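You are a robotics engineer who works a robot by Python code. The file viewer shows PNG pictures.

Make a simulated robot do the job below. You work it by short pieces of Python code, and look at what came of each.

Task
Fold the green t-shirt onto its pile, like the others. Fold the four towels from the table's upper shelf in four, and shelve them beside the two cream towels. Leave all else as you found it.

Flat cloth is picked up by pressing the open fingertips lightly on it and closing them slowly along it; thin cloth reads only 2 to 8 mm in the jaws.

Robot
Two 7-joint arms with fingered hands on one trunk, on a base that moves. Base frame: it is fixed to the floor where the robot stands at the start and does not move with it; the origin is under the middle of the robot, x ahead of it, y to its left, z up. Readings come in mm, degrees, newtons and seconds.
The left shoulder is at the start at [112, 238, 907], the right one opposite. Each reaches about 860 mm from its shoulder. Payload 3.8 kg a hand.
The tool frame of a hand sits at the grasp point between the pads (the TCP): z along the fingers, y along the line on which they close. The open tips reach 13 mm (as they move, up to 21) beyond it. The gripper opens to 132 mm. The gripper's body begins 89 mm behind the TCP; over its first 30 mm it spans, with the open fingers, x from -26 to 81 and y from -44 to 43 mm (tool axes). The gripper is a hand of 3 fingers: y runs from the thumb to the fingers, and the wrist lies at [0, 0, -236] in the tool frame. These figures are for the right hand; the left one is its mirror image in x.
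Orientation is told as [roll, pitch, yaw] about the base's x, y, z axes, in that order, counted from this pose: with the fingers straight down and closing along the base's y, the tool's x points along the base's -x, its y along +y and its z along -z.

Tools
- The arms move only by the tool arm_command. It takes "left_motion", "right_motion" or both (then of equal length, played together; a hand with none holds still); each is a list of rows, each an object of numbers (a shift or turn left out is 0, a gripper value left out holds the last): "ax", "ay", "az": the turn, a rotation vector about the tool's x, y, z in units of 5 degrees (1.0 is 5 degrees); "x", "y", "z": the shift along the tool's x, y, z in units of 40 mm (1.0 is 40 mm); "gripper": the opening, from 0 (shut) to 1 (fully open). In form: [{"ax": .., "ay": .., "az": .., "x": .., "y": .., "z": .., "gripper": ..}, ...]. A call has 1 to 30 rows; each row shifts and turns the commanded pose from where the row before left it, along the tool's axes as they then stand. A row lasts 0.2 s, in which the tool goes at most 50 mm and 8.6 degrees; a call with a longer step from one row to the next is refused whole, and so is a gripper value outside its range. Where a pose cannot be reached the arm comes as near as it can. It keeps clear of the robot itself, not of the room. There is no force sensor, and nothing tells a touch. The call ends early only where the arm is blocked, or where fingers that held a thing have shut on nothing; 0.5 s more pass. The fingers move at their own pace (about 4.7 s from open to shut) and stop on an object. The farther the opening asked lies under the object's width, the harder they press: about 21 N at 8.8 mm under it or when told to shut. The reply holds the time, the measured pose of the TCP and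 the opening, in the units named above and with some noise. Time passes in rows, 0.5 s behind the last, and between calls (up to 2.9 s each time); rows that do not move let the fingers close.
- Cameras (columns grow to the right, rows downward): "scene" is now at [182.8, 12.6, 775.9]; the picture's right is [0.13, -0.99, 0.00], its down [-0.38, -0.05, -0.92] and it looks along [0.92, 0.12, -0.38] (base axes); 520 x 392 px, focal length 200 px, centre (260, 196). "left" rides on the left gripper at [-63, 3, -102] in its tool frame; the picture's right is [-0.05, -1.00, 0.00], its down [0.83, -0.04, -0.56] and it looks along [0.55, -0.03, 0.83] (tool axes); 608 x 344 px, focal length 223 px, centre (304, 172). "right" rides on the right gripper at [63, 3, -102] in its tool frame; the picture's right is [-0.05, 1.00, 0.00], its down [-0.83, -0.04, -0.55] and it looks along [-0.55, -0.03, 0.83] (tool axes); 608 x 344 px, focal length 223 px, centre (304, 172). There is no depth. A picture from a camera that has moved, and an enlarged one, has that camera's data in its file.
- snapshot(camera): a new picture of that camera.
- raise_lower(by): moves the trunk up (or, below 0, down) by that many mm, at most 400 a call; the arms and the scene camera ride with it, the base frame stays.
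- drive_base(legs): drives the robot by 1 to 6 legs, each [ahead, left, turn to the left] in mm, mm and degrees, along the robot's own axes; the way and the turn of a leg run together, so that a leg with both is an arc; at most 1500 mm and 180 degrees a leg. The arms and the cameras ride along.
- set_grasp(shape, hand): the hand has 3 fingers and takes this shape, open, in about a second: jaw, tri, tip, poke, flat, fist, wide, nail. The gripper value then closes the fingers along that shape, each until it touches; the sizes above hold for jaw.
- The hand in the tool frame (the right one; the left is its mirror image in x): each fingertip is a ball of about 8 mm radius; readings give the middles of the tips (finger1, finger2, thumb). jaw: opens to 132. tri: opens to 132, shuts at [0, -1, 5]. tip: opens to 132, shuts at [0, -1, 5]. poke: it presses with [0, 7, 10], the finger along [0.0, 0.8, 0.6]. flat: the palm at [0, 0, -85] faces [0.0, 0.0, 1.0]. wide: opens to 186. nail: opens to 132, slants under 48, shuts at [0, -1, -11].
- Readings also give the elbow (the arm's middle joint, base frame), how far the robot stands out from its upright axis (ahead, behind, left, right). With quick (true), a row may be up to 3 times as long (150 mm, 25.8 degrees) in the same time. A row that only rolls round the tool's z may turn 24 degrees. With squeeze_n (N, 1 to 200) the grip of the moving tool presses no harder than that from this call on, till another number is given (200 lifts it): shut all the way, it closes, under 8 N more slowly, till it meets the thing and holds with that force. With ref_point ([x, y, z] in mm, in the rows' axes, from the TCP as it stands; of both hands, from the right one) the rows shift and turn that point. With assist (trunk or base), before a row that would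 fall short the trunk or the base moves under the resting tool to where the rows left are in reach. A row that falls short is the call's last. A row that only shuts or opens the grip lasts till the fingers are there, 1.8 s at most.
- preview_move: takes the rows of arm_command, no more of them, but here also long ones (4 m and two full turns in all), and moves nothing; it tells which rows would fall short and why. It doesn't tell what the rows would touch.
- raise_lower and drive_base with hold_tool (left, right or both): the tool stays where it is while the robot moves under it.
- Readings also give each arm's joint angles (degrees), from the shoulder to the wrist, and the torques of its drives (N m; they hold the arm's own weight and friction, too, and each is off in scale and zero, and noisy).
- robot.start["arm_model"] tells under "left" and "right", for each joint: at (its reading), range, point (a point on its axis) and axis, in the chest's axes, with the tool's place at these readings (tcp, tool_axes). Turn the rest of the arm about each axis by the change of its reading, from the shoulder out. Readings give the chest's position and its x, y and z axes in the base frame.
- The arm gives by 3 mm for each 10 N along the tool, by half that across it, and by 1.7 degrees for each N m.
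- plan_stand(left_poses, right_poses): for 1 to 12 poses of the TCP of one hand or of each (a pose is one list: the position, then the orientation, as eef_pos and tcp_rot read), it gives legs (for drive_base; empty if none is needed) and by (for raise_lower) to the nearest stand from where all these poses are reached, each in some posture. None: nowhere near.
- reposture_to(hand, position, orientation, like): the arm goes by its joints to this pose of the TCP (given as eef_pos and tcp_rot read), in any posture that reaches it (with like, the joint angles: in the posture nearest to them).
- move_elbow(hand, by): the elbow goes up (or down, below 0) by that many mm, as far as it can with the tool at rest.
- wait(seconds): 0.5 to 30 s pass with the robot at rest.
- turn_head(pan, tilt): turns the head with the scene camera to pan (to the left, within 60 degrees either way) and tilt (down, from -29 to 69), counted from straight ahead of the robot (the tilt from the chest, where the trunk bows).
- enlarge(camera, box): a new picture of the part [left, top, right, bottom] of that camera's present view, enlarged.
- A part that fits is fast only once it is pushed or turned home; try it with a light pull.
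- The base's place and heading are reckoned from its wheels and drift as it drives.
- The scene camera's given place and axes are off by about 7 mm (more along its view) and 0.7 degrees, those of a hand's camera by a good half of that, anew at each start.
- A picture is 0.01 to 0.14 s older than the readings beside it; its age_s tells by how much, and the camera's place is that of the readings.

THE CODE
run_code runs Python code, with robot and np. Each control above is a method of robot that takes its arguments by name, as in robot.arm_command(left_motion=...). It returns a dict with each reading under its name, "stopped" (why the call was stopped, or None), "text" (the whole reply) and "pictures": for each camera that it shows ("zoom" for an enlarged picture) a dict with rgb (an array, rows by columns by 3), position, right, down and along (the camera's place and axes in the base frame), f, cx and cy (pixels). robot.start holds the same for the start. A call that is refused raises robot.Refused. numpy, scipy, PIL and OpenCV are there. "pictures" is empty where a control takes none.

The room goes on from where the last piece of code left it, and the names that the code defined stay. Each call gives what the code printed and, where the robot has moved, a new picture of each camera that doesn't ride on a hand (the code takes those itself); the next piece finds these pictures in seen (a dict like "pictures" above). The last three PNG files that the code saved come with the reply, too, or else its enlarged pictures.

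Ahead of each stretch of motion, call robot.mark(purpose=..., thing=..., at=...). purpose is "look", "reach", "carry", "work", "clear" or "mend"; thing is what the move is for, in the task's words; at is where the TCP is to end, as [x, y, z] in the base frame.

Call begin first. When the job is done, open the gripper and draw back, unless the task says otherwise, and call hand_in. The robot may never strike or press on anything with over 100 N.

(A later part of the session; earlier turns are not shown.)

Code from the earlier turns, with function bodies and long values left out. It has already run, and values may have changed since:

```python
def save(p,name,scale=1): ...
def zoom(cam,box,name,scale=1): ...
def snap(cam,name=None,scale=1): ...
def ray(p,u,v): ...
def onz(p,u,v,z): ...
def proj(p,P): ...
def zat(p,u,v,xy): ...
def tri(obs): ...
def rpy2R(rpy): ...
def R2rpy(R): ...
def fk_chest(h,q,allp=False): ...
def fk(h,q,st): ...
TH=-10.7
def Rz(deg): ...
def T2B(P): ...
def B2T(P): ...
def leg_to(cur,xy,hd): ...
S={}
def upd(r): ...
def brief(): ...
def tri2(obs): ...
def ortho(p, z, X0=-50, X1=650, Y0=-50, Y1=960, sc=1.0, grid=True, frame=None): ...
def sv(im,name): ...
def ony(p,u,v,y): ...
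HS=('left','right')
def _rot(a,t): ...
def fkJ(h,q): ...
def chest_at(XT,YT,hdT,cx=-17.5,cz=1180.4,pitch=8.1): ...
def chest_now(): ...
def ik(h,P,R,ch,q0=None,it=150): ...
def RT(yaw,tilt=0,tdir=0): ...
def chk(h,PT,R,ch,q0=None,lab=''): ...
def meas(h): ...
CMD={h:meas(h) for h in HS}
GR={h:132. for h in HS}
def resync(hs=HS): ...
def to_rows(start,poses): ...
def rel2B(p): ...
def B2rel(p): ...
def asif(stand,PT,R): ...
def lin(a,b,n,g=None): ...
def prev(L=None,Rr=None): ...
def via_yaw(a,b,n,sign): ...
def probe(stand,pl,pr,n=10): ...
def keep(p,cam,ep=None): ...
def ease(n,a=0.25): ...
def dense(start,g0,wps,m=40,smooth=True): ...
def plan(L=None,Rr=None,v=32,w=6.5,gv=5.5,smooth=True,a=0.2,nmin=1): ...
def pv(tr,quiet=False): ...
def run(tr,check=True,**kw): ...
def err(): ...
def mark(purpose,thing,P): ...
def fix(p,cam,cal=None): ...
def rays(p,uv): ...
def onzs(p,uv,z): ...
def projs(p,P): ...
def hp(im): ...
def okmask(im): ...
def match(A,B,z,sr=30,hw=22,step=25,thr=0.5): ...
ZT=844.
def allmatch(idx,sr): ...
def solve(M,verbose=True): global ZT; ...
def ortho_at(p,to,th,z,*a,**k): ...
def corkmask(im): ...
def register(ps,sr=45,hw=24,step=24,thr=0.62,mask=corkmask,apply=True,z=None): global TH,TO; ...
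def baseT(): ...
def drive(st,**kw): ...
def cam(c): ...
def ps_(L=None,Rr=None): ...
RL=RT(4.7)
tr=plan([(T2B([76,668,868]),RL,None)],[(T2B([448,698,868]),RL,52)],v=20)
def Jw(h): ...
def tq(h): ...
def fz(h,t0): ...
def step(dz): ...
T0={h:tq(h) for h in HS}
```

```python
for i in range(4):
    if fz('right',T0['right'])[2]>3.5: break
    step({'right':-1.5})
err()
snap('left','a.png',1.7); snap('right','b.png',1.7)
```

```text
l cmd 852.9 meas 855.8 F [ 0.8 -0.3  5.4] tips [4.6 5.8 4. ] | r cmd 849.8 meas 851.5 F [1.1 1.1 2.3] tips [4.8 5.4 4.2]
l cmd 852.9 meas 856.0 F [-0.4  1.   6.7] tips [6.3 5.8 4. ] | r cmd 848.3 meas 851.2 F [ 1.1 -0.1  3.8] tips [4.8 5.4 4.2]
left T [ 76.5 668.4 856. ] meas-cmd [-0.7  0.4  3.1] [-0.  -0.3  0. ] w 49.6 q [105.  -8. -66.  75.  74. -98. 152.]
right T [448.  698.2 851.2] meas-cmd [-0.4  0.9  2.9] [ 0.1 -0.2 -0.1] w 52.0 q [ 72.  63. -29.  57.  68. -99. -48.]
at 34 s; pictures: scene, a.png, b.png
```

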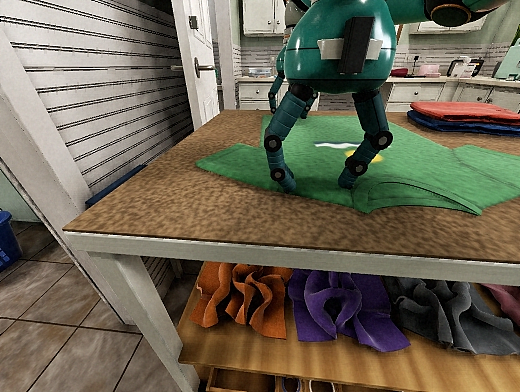

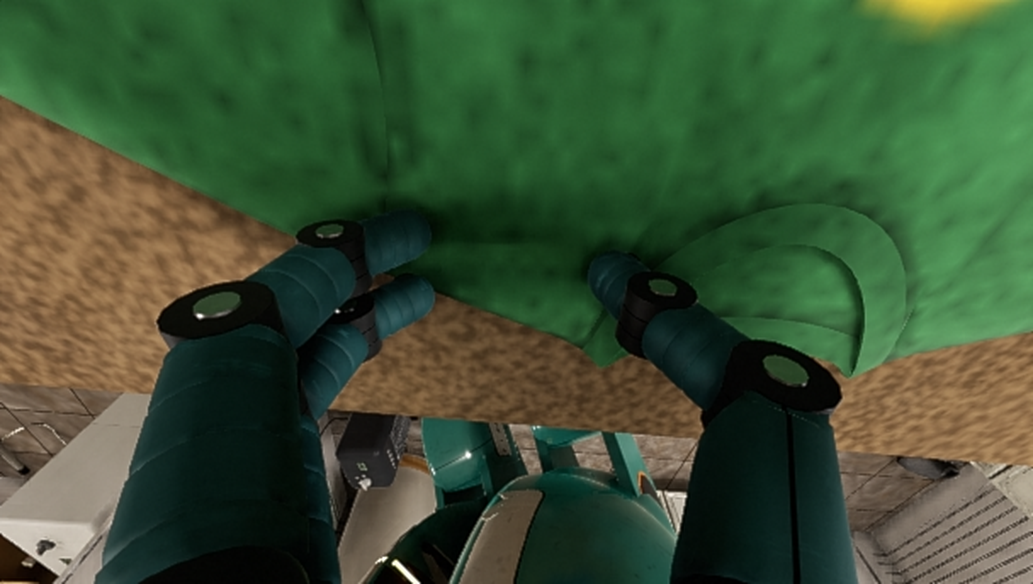

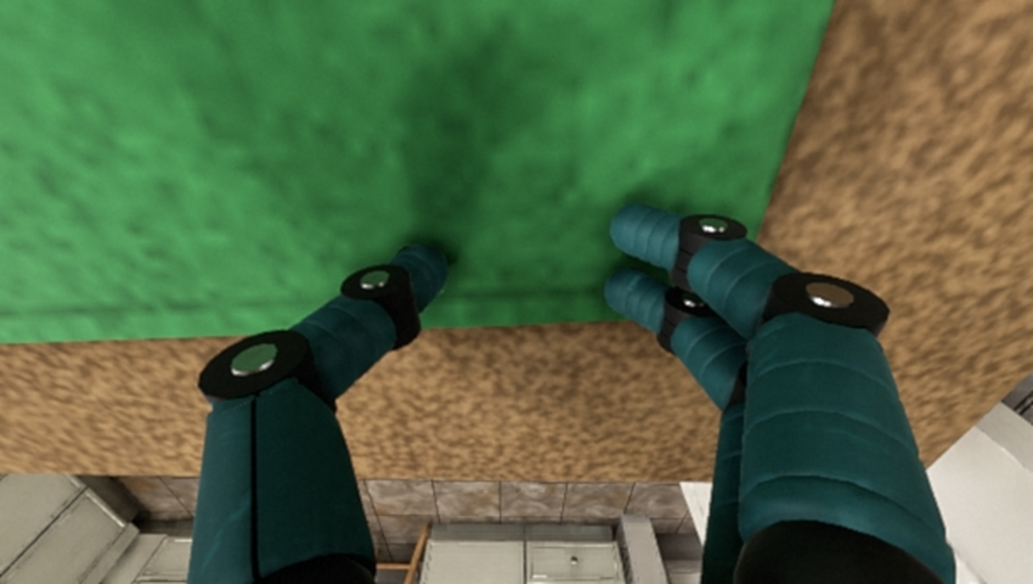

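```python
def close(hs,to=0,rate=4.0,extra=2,dP=None,**kw):
    n=int(np.ceil(max(abs(GR[h]-to) for h in hs)/rate))
    tr={h:[(CMD[h][0]+(np.array(dP[h])*min(1,(i+1)/n) if dP and h in dP else 0),CMD[h][1],GR[h]+(to-GR[h])*min(1,(i+1)/n)) for i in range(n+extra)] for h in hs}
    return run(tr,check=False,**kw)
import time
t_=time.time()
mark('reach','green t-shirt',CMD['right'][0])
r=close(HS); print(time.time()-t_); err(); print(S['left_fingertips'],S['right_fingertips'],[fz(h,T0[h]) for h in HS])
snap('left','a.png',1.7); snap('right','b.png',1.7); snap('scene','c.png',2)
```

```text
53.160757064819336
left T [ 76.6 668.3 854.7] meas-cmd [-0.6  0.3  1.8] [-0.1 -0.2  0. ] w 1.7 q [104.  -8. -66.  75.  74. -98. 152.]
right T [447.9 698.4 849.6] meas-cmd [-0.4  1.1  1.3] [-0.  -0.1  0. ] w 5.1 q [ 72.  63. -29.  57.  68. -99. -48.]
[[-11.9, 3.4, 1.9], [11.5, 2.4, 2.2], [0.3, -0.6, -0.1]] [[11.2, 6.8, 3.5], [-11.8, 7.5, 3.7], [-0.2, -4.8, 1.2]] [array([ 0.85, -0.38,  2.52]), array([ 0.89, -0.21,  1.45])]
at 38 s; pictures: scene, a.png, b.png, c.png
```

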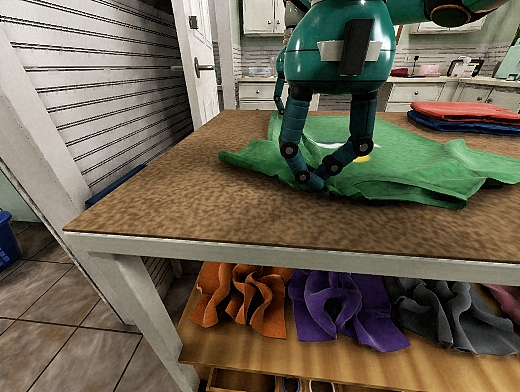

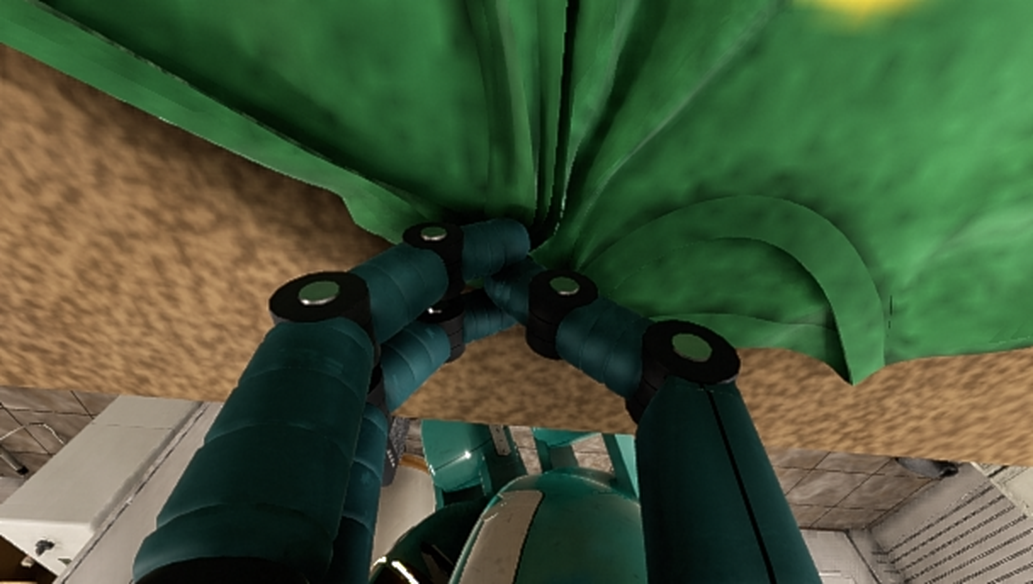

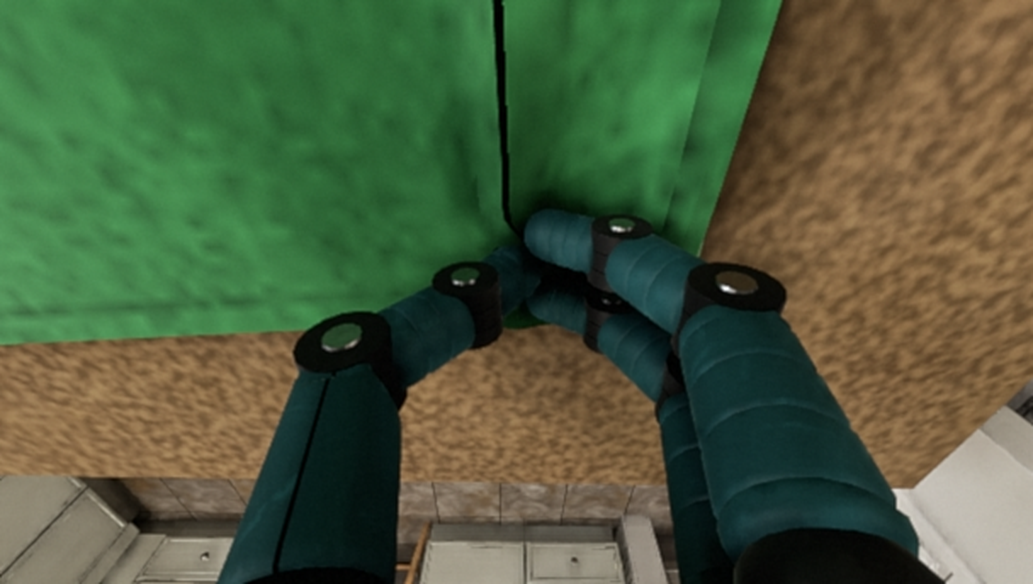

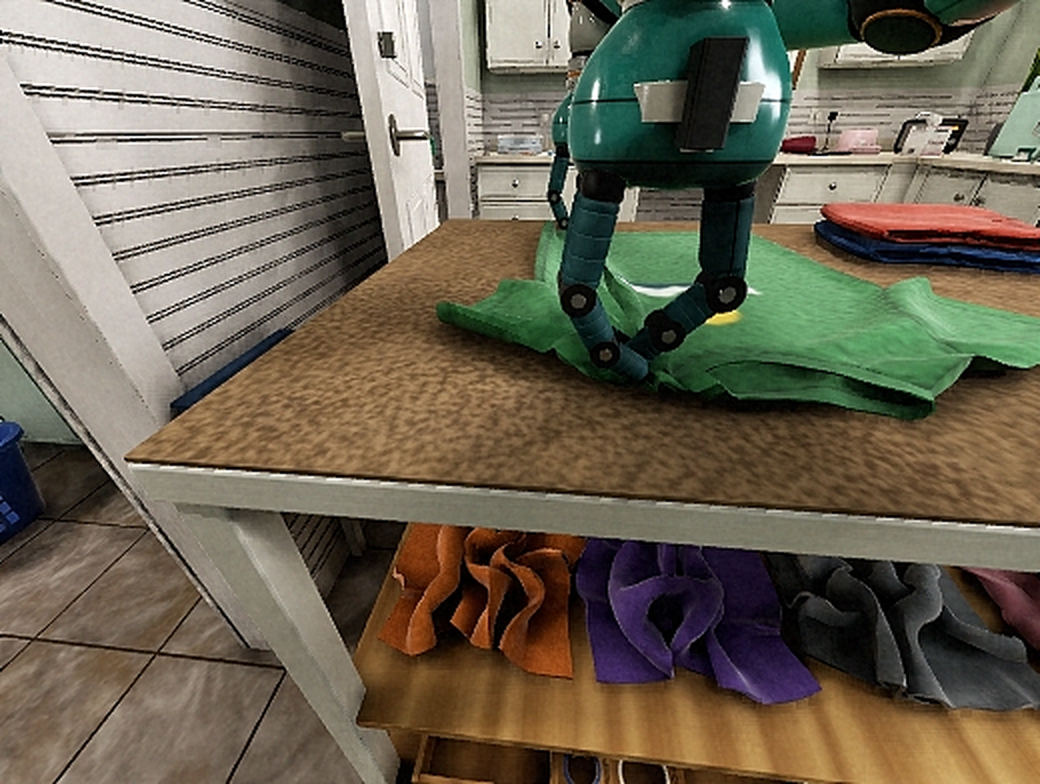

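```python
zoom('left',[250,90,380,210],'a.png',1.5)
def up(h,d,R=None): return (CMD[h][0]+Rz(TH)@np.array(d,float),CMD[h][1] if R is None else R,None)
mark('work','green t-shirt',CMD['right'][0]+[0,0,50])
tr=plan([up('left',[3,-5,48])],[up('right',[-3,-5,50])],v=10)
r=run(tr); err()
snap('left','b.png',1.7); snap('scene','c.png',2)
```

```text
left T [ 79. 663. 901.] meas-cmd [-1.2 -0.1  0.1] [-0.1 -0.1  0. ] w 0.0 q [ 111.   -8.  -63.   74.   79. -100.  154.]
right T [445.  692.9 898.4] meas-cmd [-0.4  0.6  0.1] [-0.  -0.1 -0.1] w 4.4 q [  75.   66.  -28.   60.   69. -105.  -47.]
at 40 s; pictures: scene, a.png, b.png, c.png
```

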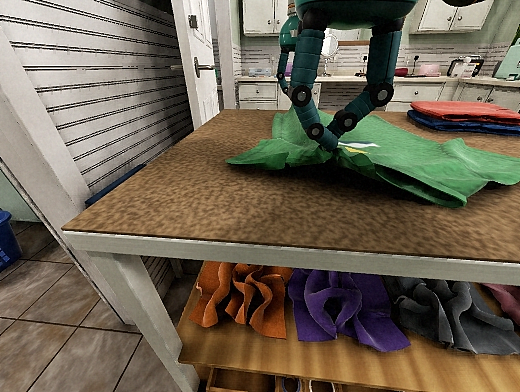

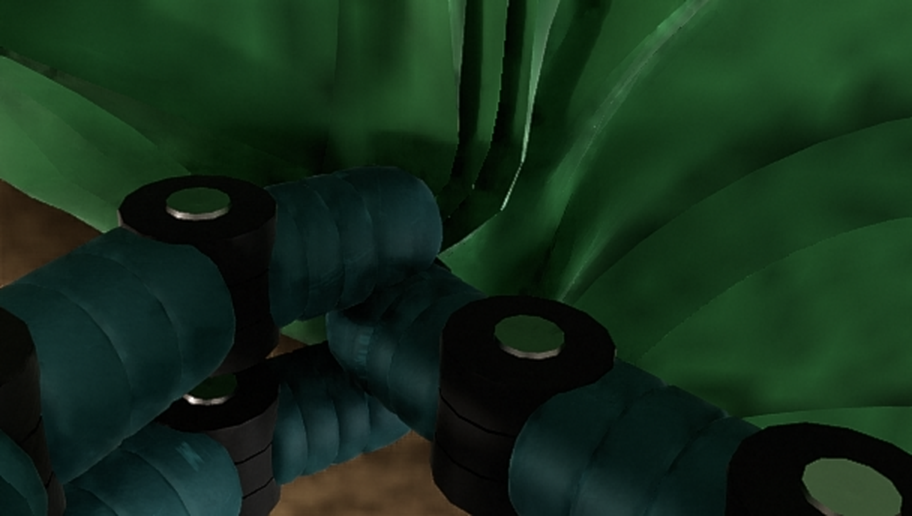

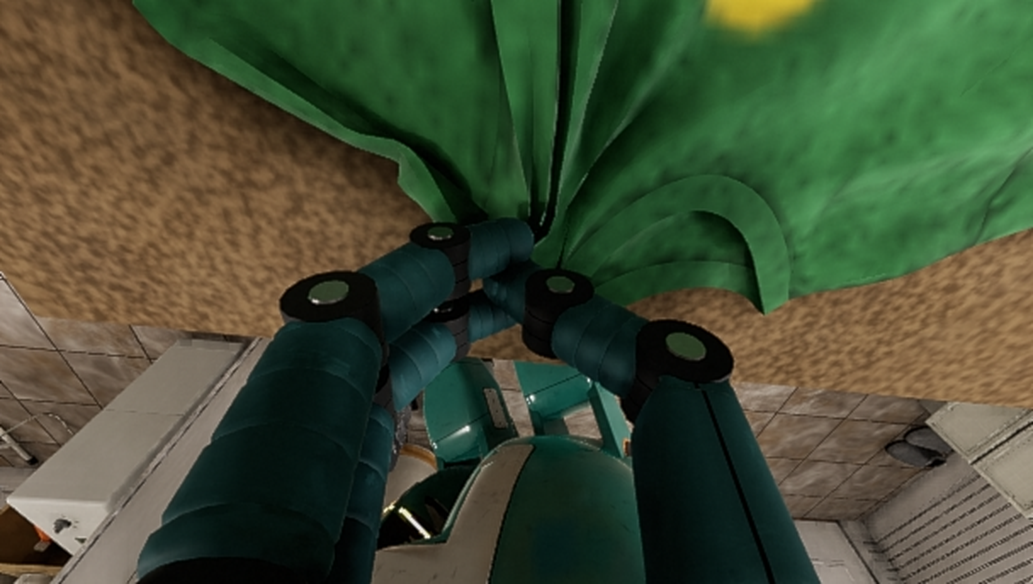

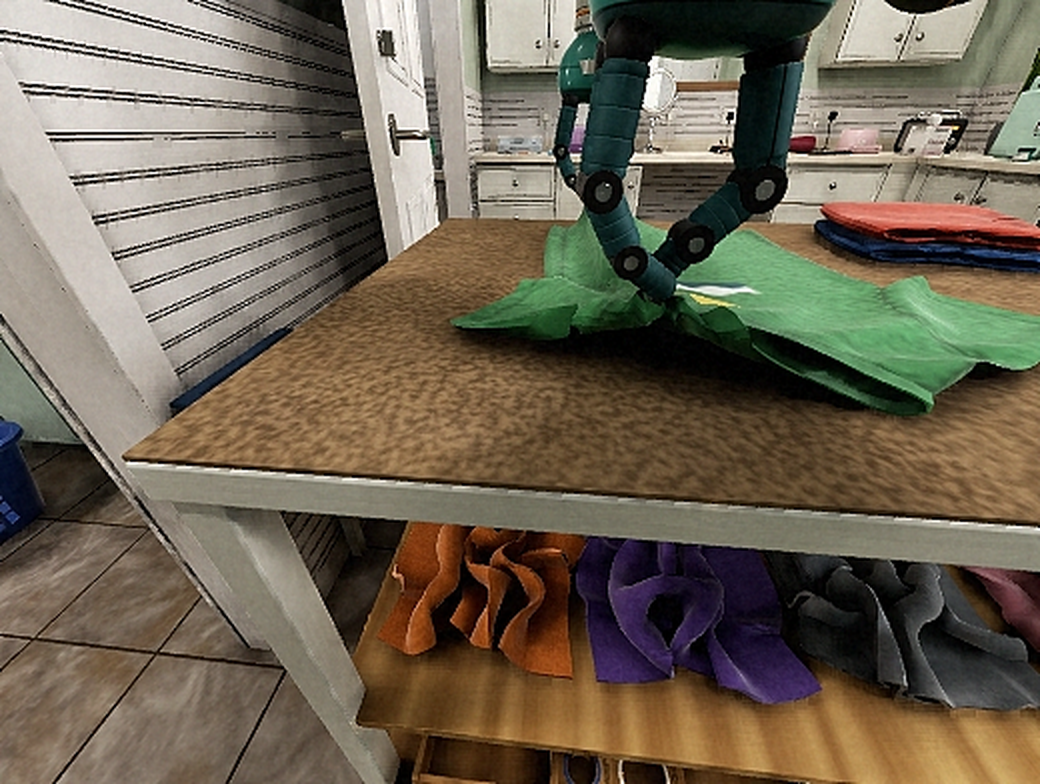

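```python
snap('right','a.png',1.7); zoom('right',[220,90,460,230],'b.png',1.7); zoom('scene',[220,80,520,220],'c.png',2)
```

```text
at 40 s; pictures: a.png, b.png, c.png
```

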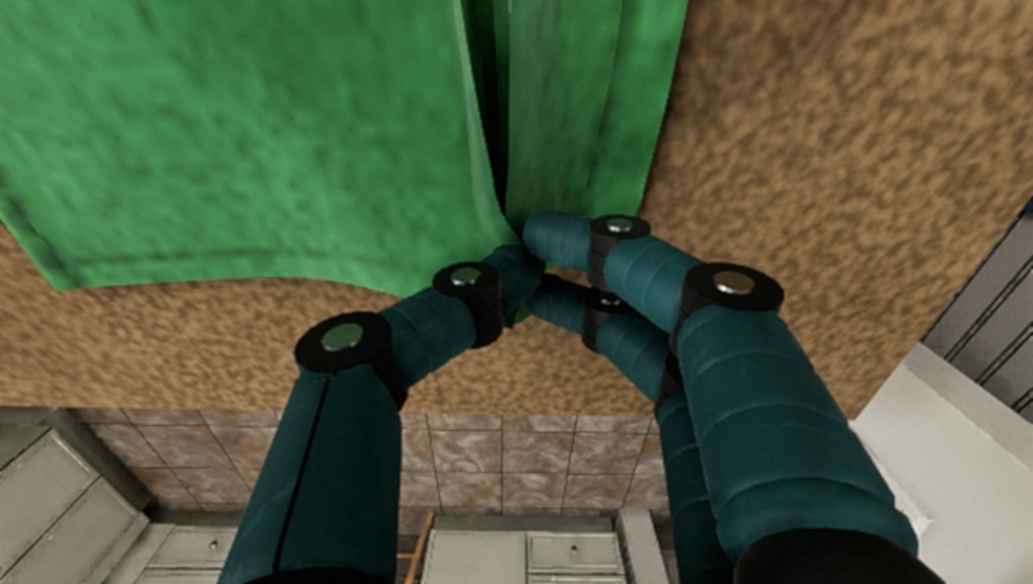

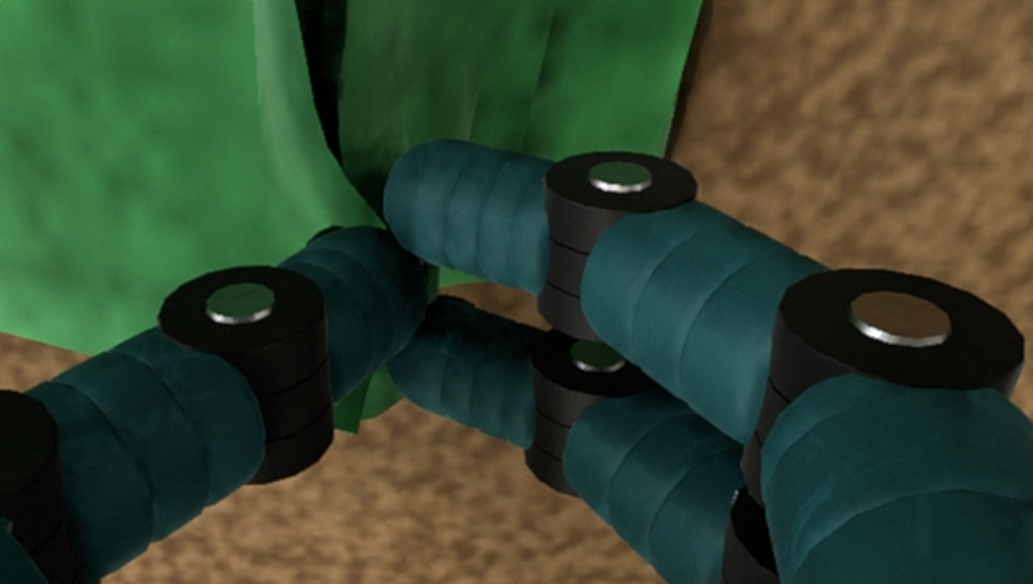

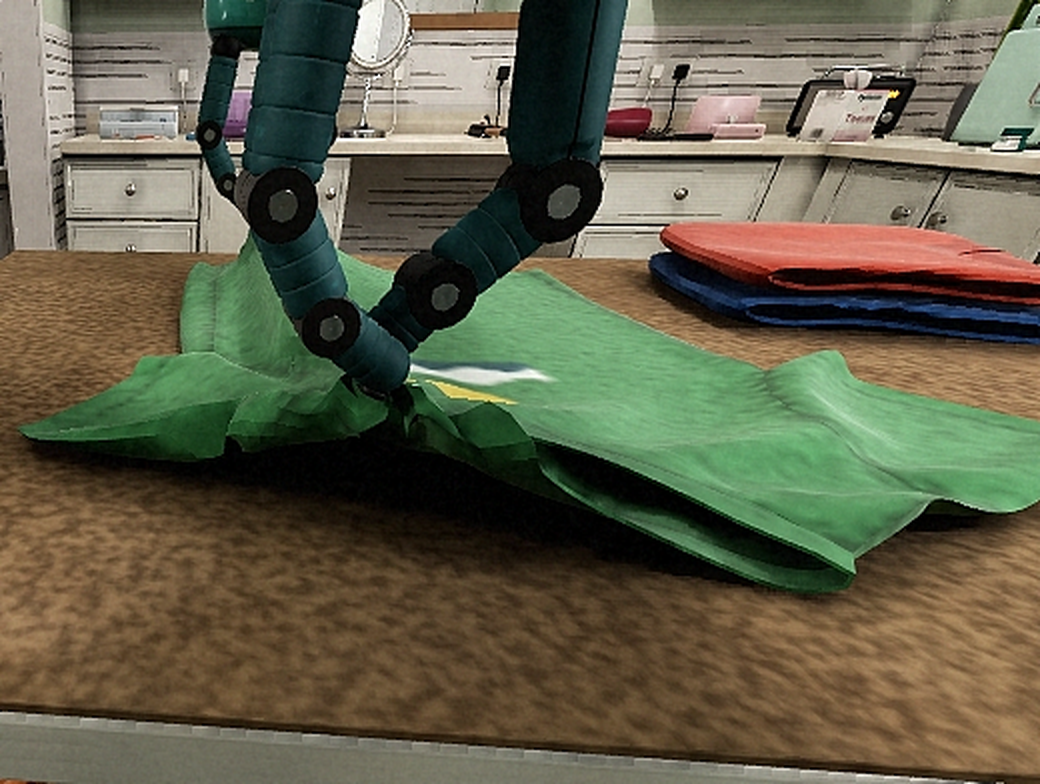

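```python
mark('work','green t-shirt',CMD['right'][0]+[0,0,70])
r=upd(robot.raise_lower(by=60)); print(r['stopped']); 
r=upd(robot.wait(seconds=0.5)); resync(); err()
snap('right','a.png',1.7); snap('scene','b.png',2); zoom('scene',[200,80,400,230],'c.png',2)
```

```text
None
left T [ 79.9 663.  960.2] meas-cmd [0. 0. 0.] [0. 0. 0.] w 0.0 q [  88.  -18.  -48.   66.   57. -111.  140.]
right T [445.3 693.7 957.6] meas-cmd [0. 0. 0.] [0. 0. 0.] w 4.4 q [  72.   51.  -23.   39.   53. -104.  -58.]
at 43 s; pictures: scene, a.png, b.png, c.png
```

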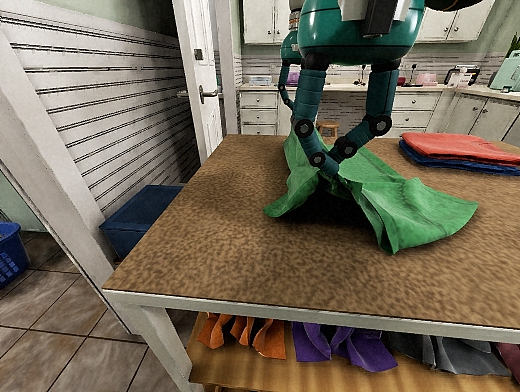

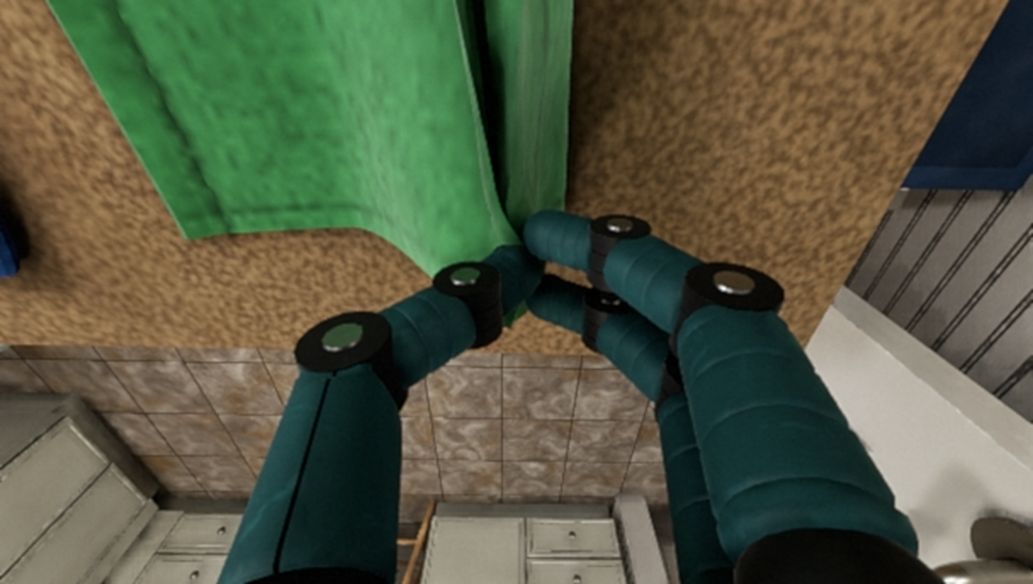

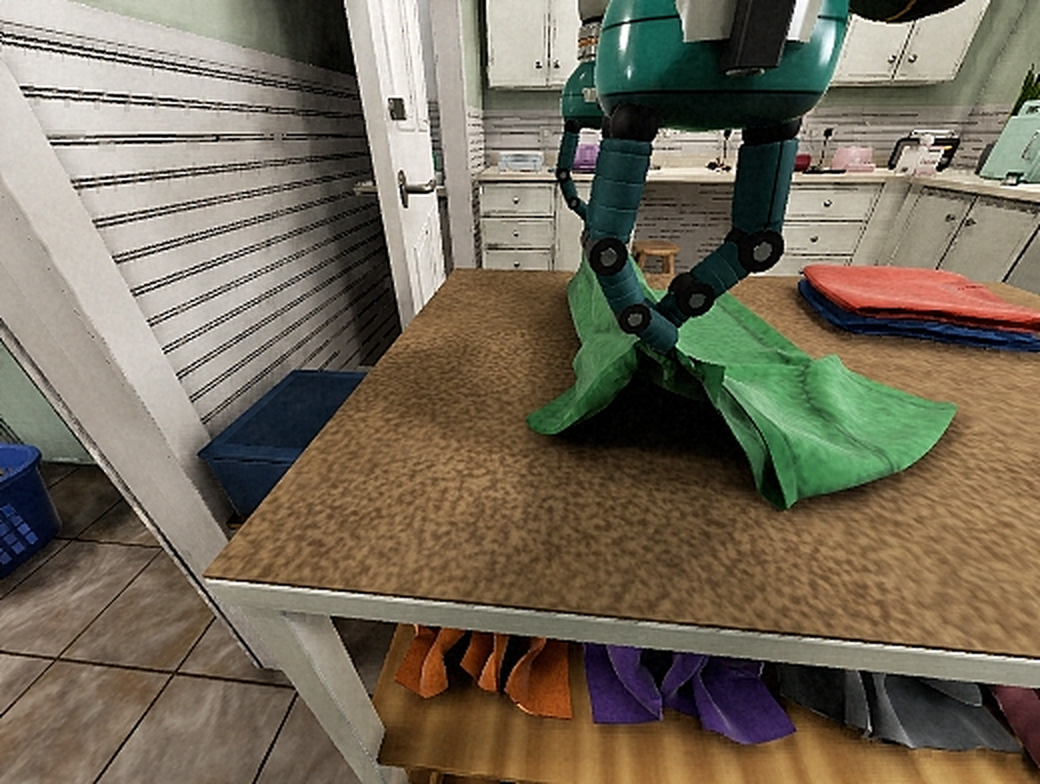

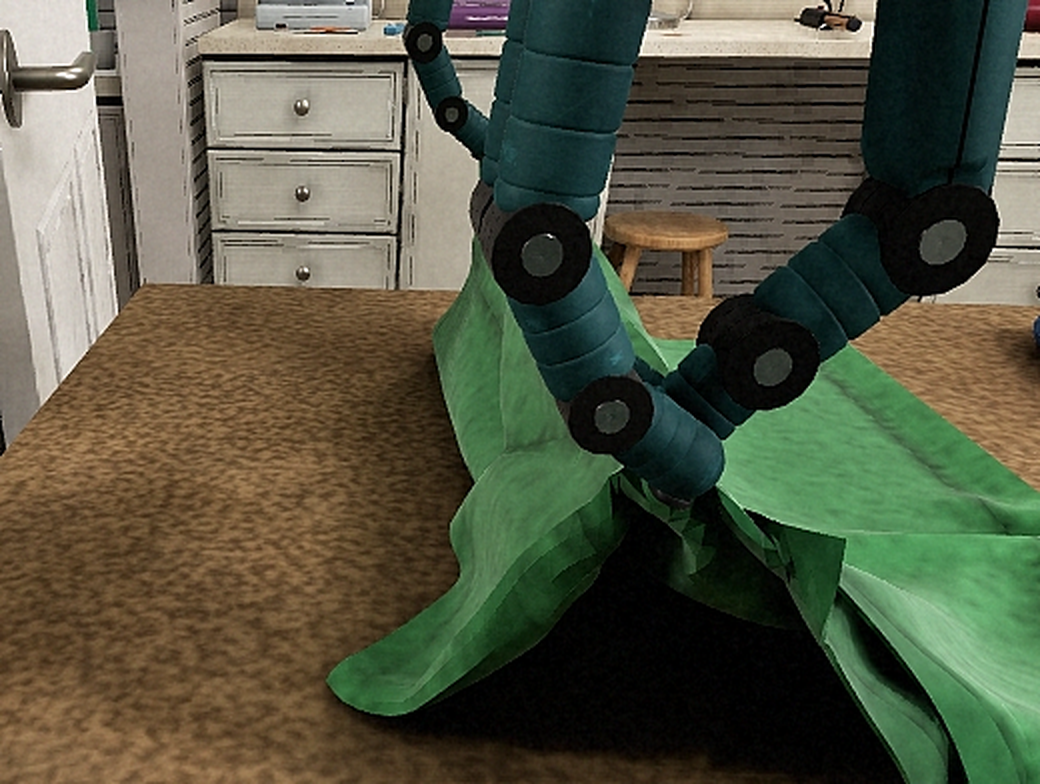

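```python
mark('mend','green t-shirt',T2B([448,700,851]))
r=upd(robot.raise_lower(by=-60)); r=upd(robot.wait(seconds=0.5)); resync()
tr=plan([(T2B([82,666,885]),RL,None)],[(T2B([448,704,851.5]),RL,None)],v=12)
r=run(tr)
r=close(['right'],to=46,rate=5,extra=1); err()
snap('right','a.png',1.7)
tr=plan(None,[(T2B([446,730,880]),RL,46)],v=15); r=run(tr); err()
p=cam('right'); save(p,'b.png',1.7); sv(ortho(p,ZT,330,530,600,850,4),'c.png')
```

```text
left T [ 81.7 666.2 885. ] meas-cmd [-0.3  0.2  0. ] [ 0.1 -0.1 -0. ] w 0.0 q [ 101.  -13.  -56.   74.   65. -108.  150.]
right T [447.  704.3 852. ] meas-cmd [-1.   0.3  0.5] [ 0.3 -0.3  0.1] w 46.6 q [  69.   56.  -13.   58.   54. -106.  -51.]
left T [ 81.7 666.2 884.9] meas-cmd [-0.3  0.2 -0.1] [ 0.1 -0.1 -0. ] w 0.0 q [ 101.  -13.  -56.   74.   65. -108.  150.]
right T [445.4 730.1 880.2] meas-cmd [-0.6  0.1  0.2] [ 0.3 -0.3  0.1] w 46.9 q [  75.   54.  -15.   55.   52. -108.  -50.]
at 51 s; pictures: scene, a.png, b.png, c.png
```

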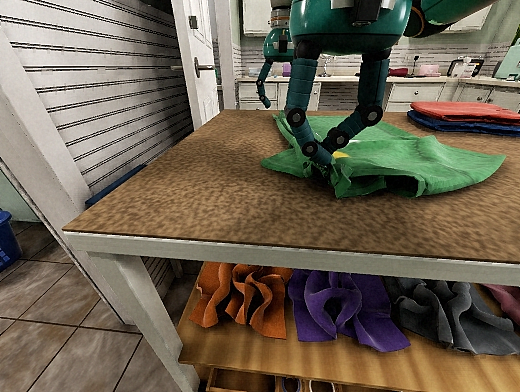

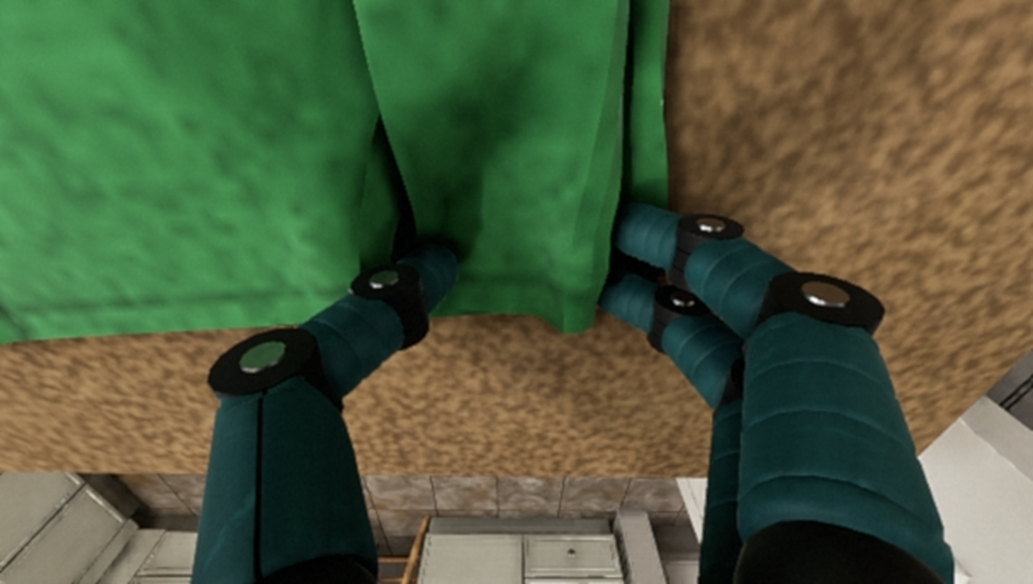

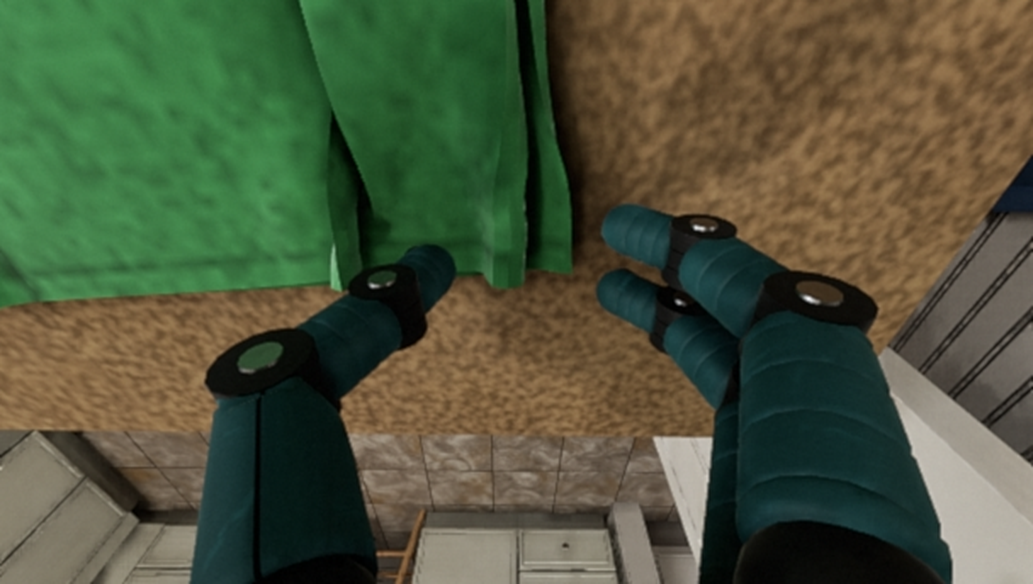

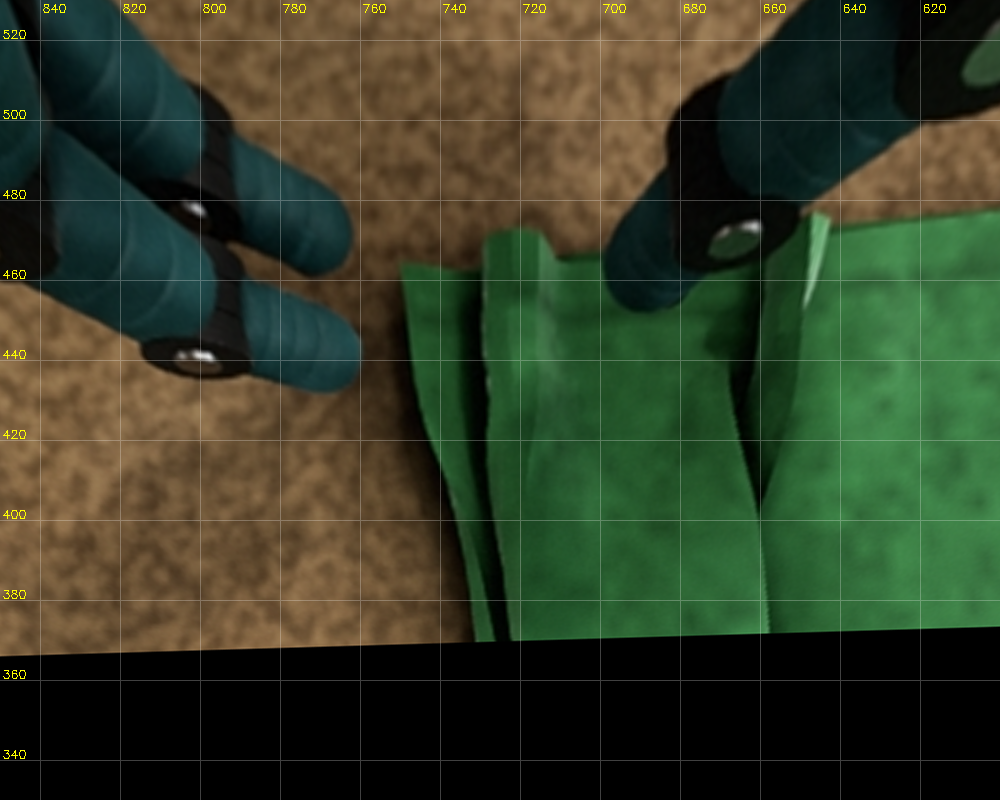

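```python
mark('mend','green t-shirt',T2B([442,714,848]))
tr=plan(None,[(T2B([442,733,856]),RL,46),(T2B([442,733,847]),RL,46)],v=10); r=run(tr); err()
zoom('right',[220,90,460,230],'a.png',1.7)
r=close(['right'],to=20,rate=4,extra=1,dP={'right':Rz(TH)@np.array([1,-12,0])}); err()
zoom('right',[220,90,460,230],'b.png',1.7)
r=close(['right'],to=0,rate=4,extra=2,dP={'right':Rz(TH)@np.array([0.5,-7,-1])}); err(); print(S['right_fingertips'])
zoom('right',[220,90,460,230],'c.png',1.7)
```

```text
left T [ 81.1 666.  885.2] meas-cmd [-0.9  0.   0.2] [-0.  -0.1 -0. ] w 0.0 q [ 101.  -13.  -56.   74.   65. -108.  150.]
right T [441.3 733.2 850.4] meas-cmd [-0.7  0.2  3.4] [ 0.  -0.5  0.1] w 47.3 q [  72.   53.  -15.   56.   52. -105.  -50.]
left T [ 81.3 666.4 885. ] meas-cmd [-0.7  0.4  0. ] [-0.  -0.1  0.1] w 0.0 q [ 101.  -13.  -56.   74.   65. -108.  150.]
right T [441.8 724.  850.1] meas-cmd [-1.2  3.   3.1] [ 0.4 -0.5  0.2] w 20.1 q [  70.   54.  -14.   57.   53. -105.  -50.]
left T [ 81.6 666.2 885.1] meas-cmd [-0.4  0.2  0.1] [-0.  -0.1  0.1] w 0.0 q [ 101.  -13.  -56.   74.   65. -108.  150.]
right T [443.2 715.1 847.4] meas-cmd [-0.3  1.1  1.4] [ 0.4 -0.3  0.1] w 10.2 q [  69.   55.  -14.   58.   53. -105.  -50.]
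[[11.7, 9.5, 3.1], [-12.2, 8.8, 2.8], [0.1, -4.3, -0.2]]
at 56 s; pictures: scene, a.png, b.png, c.png
```

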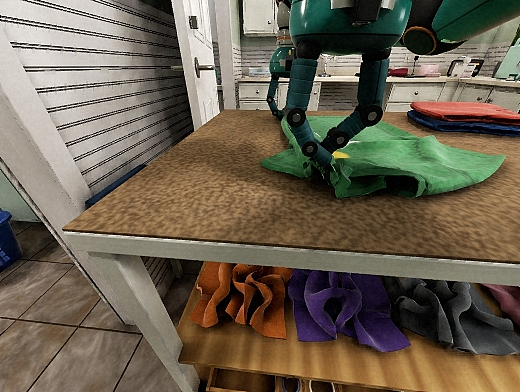

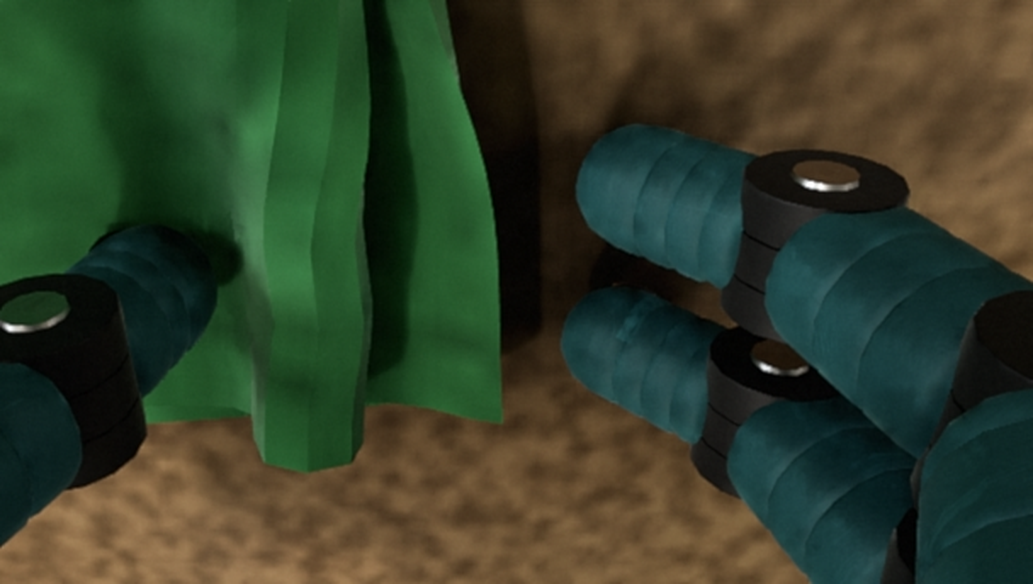

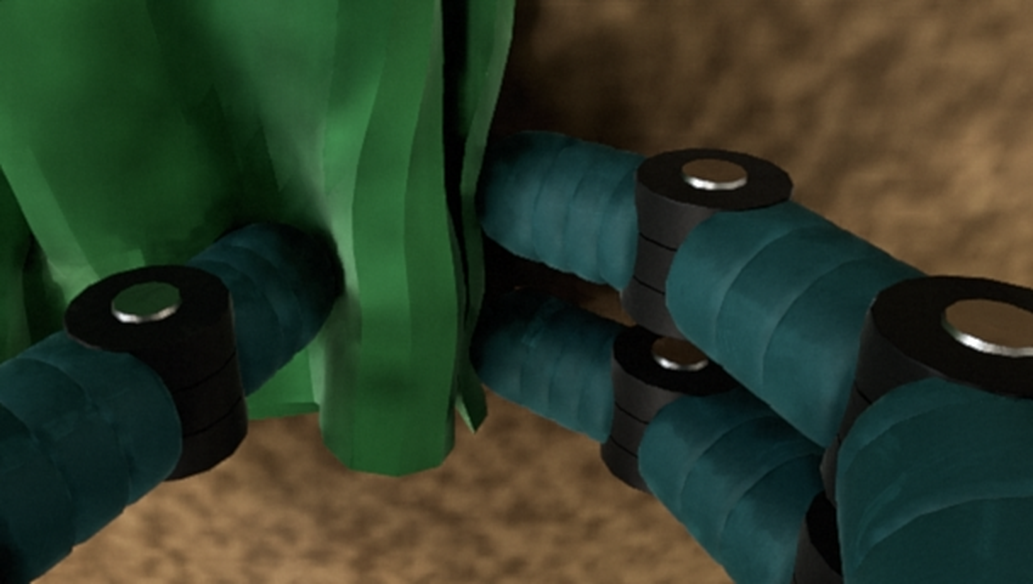

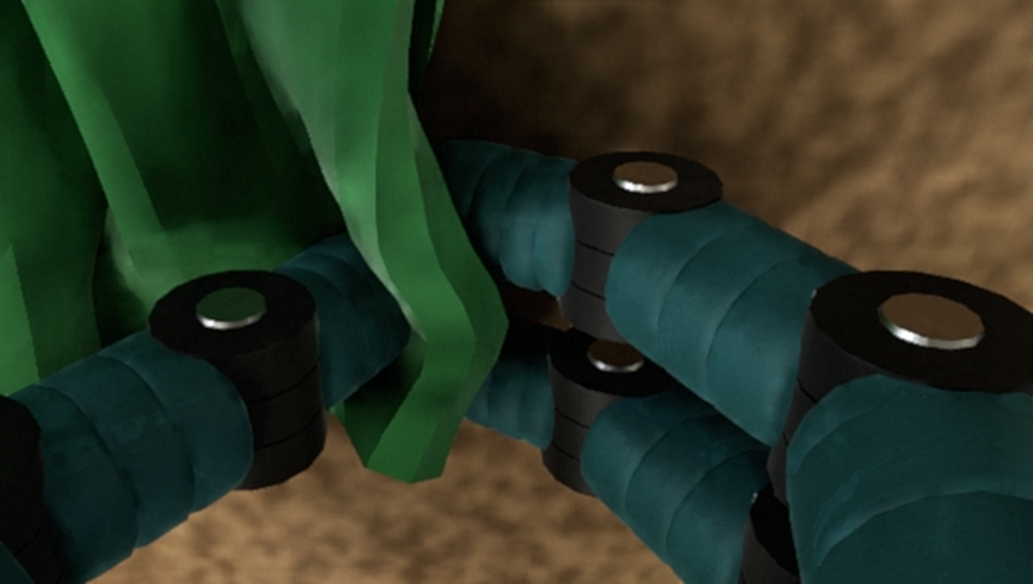

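```python
def pair(c,yaw,sp,tilt,dz=0,g=None):
    """two hands on a line through c; yaw is that of the line from the left hand to the right"""
    u=np.array([np.cos(np.radians(yaw)),np.sin(np.radians(yaw)),0]); c=np.array(c,float); R=RT(yaw,tilt,yaw+90)
    return (T2B(c-u*sp/2),R,g),(T2B(c+u*sp/2+[0,0,dz]),R,g)
W=[pair([262,688,915],6,362,3,5),pair([258,690,1030],-12,361,22,15),pair([240,705,1140],-40,361,42,15)]
tr=plan([w[0] for w in W],[w[1] for w in W],v=20,w=4)
if pv(tr):
    mark('work','green t-shirt',W[-1][1][0])
    r=run(tr); err()
    snap('left','a.png',1.7); snap('right','b.png',1.7); snap('scene','c.png',2)
```

```text
preview 22 rows ok
STOP stopped in row 22 (left hand): the held thing left the tool; the commanded pose is now the measured one , -180.0]
trunk travel left (down, up): [-418.0, 64.0]
robot x, y, heading: [654.2, 776.2, 33.1]
stands out: [480.0, 280.0, 300.0, 620.0]
chest position: [677.8, 789.5, 1120.3]
chest axes: [[0.7795, 0.5113, -0.3618], [-0.5484, 0.8362, 0.0], [0.3025, 0.1984, 0.9323]]
head pan, tilt: [-37.9, 33.1]
stopped in row 22 (left hand): the held thing left the tool; the commanded pose is now the measured one
left T [ 100.7  821.5 1139.1] meas-cmd [0. 0. 0.] [0. 0. 0.] w 0.0 q [150.  19. -79.  92.  87. -97. 110.]
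right T [ 378.   588.3 1154.1] meas-cmd [0. 0. 0.] [0. 0. 0.] w 7.8 q [ 26.  85.  47. 103.  86. -99.   9.]
at 63 s; pictures: scene, a.png, b.png, c.png
```

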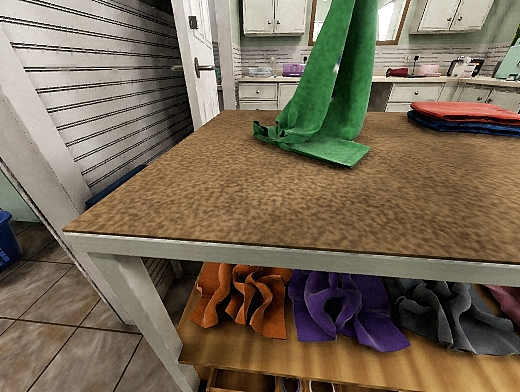

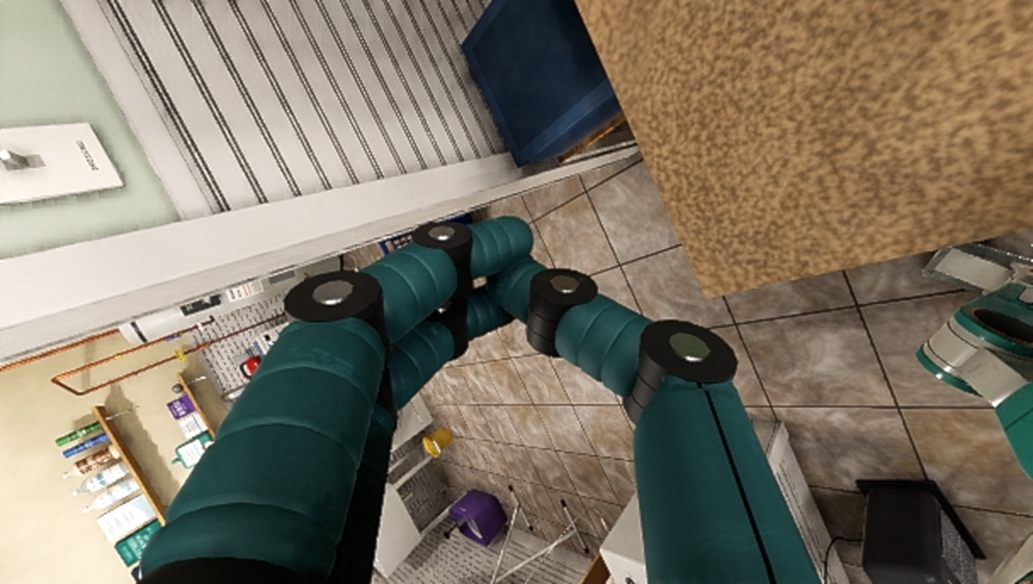

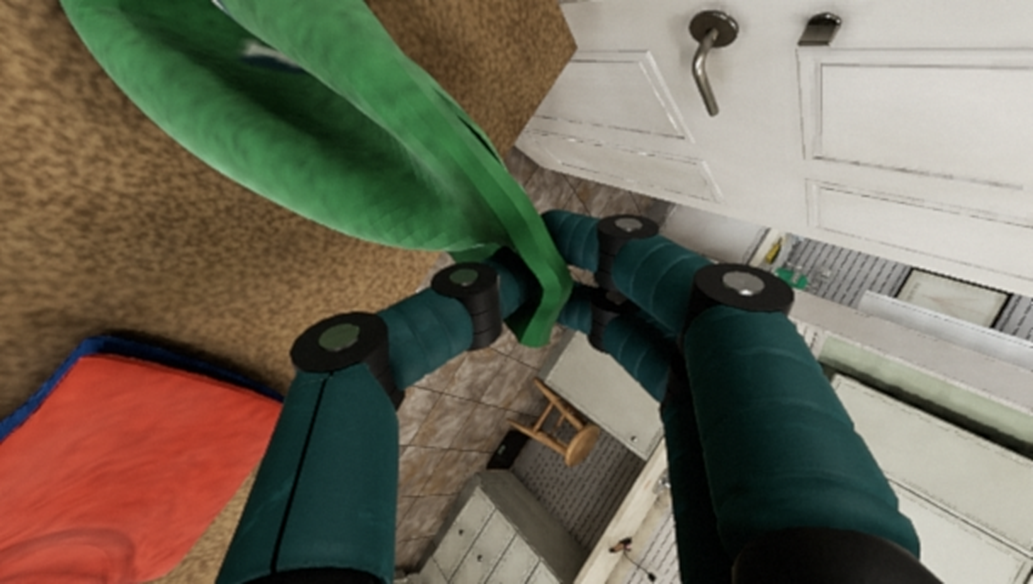

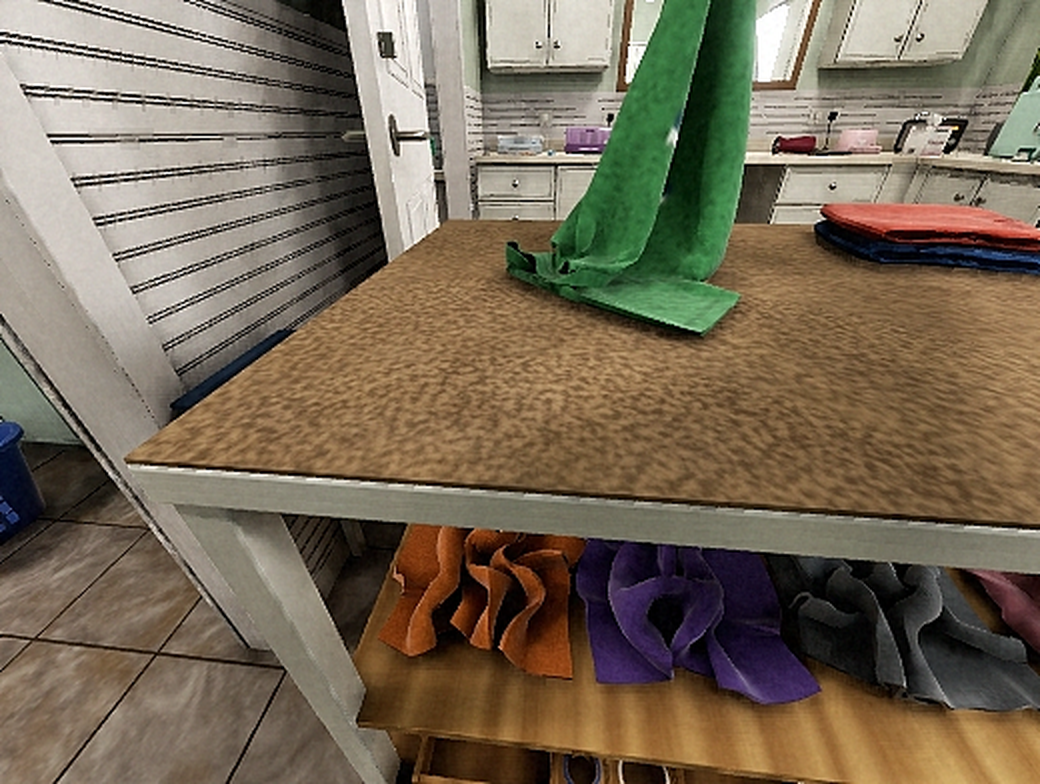

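```python
za=zoom('scene',[235,70,395,190],'a.png',2); za=fix(za,'scene')
zoom('scene',[245,100,330,165],'b.png',2)
sv(ortho(za,ZT,150,550,450,850,2.2),'c.png')
```

```text
at 64 s; pictures: a.png, b.png, c.png
```

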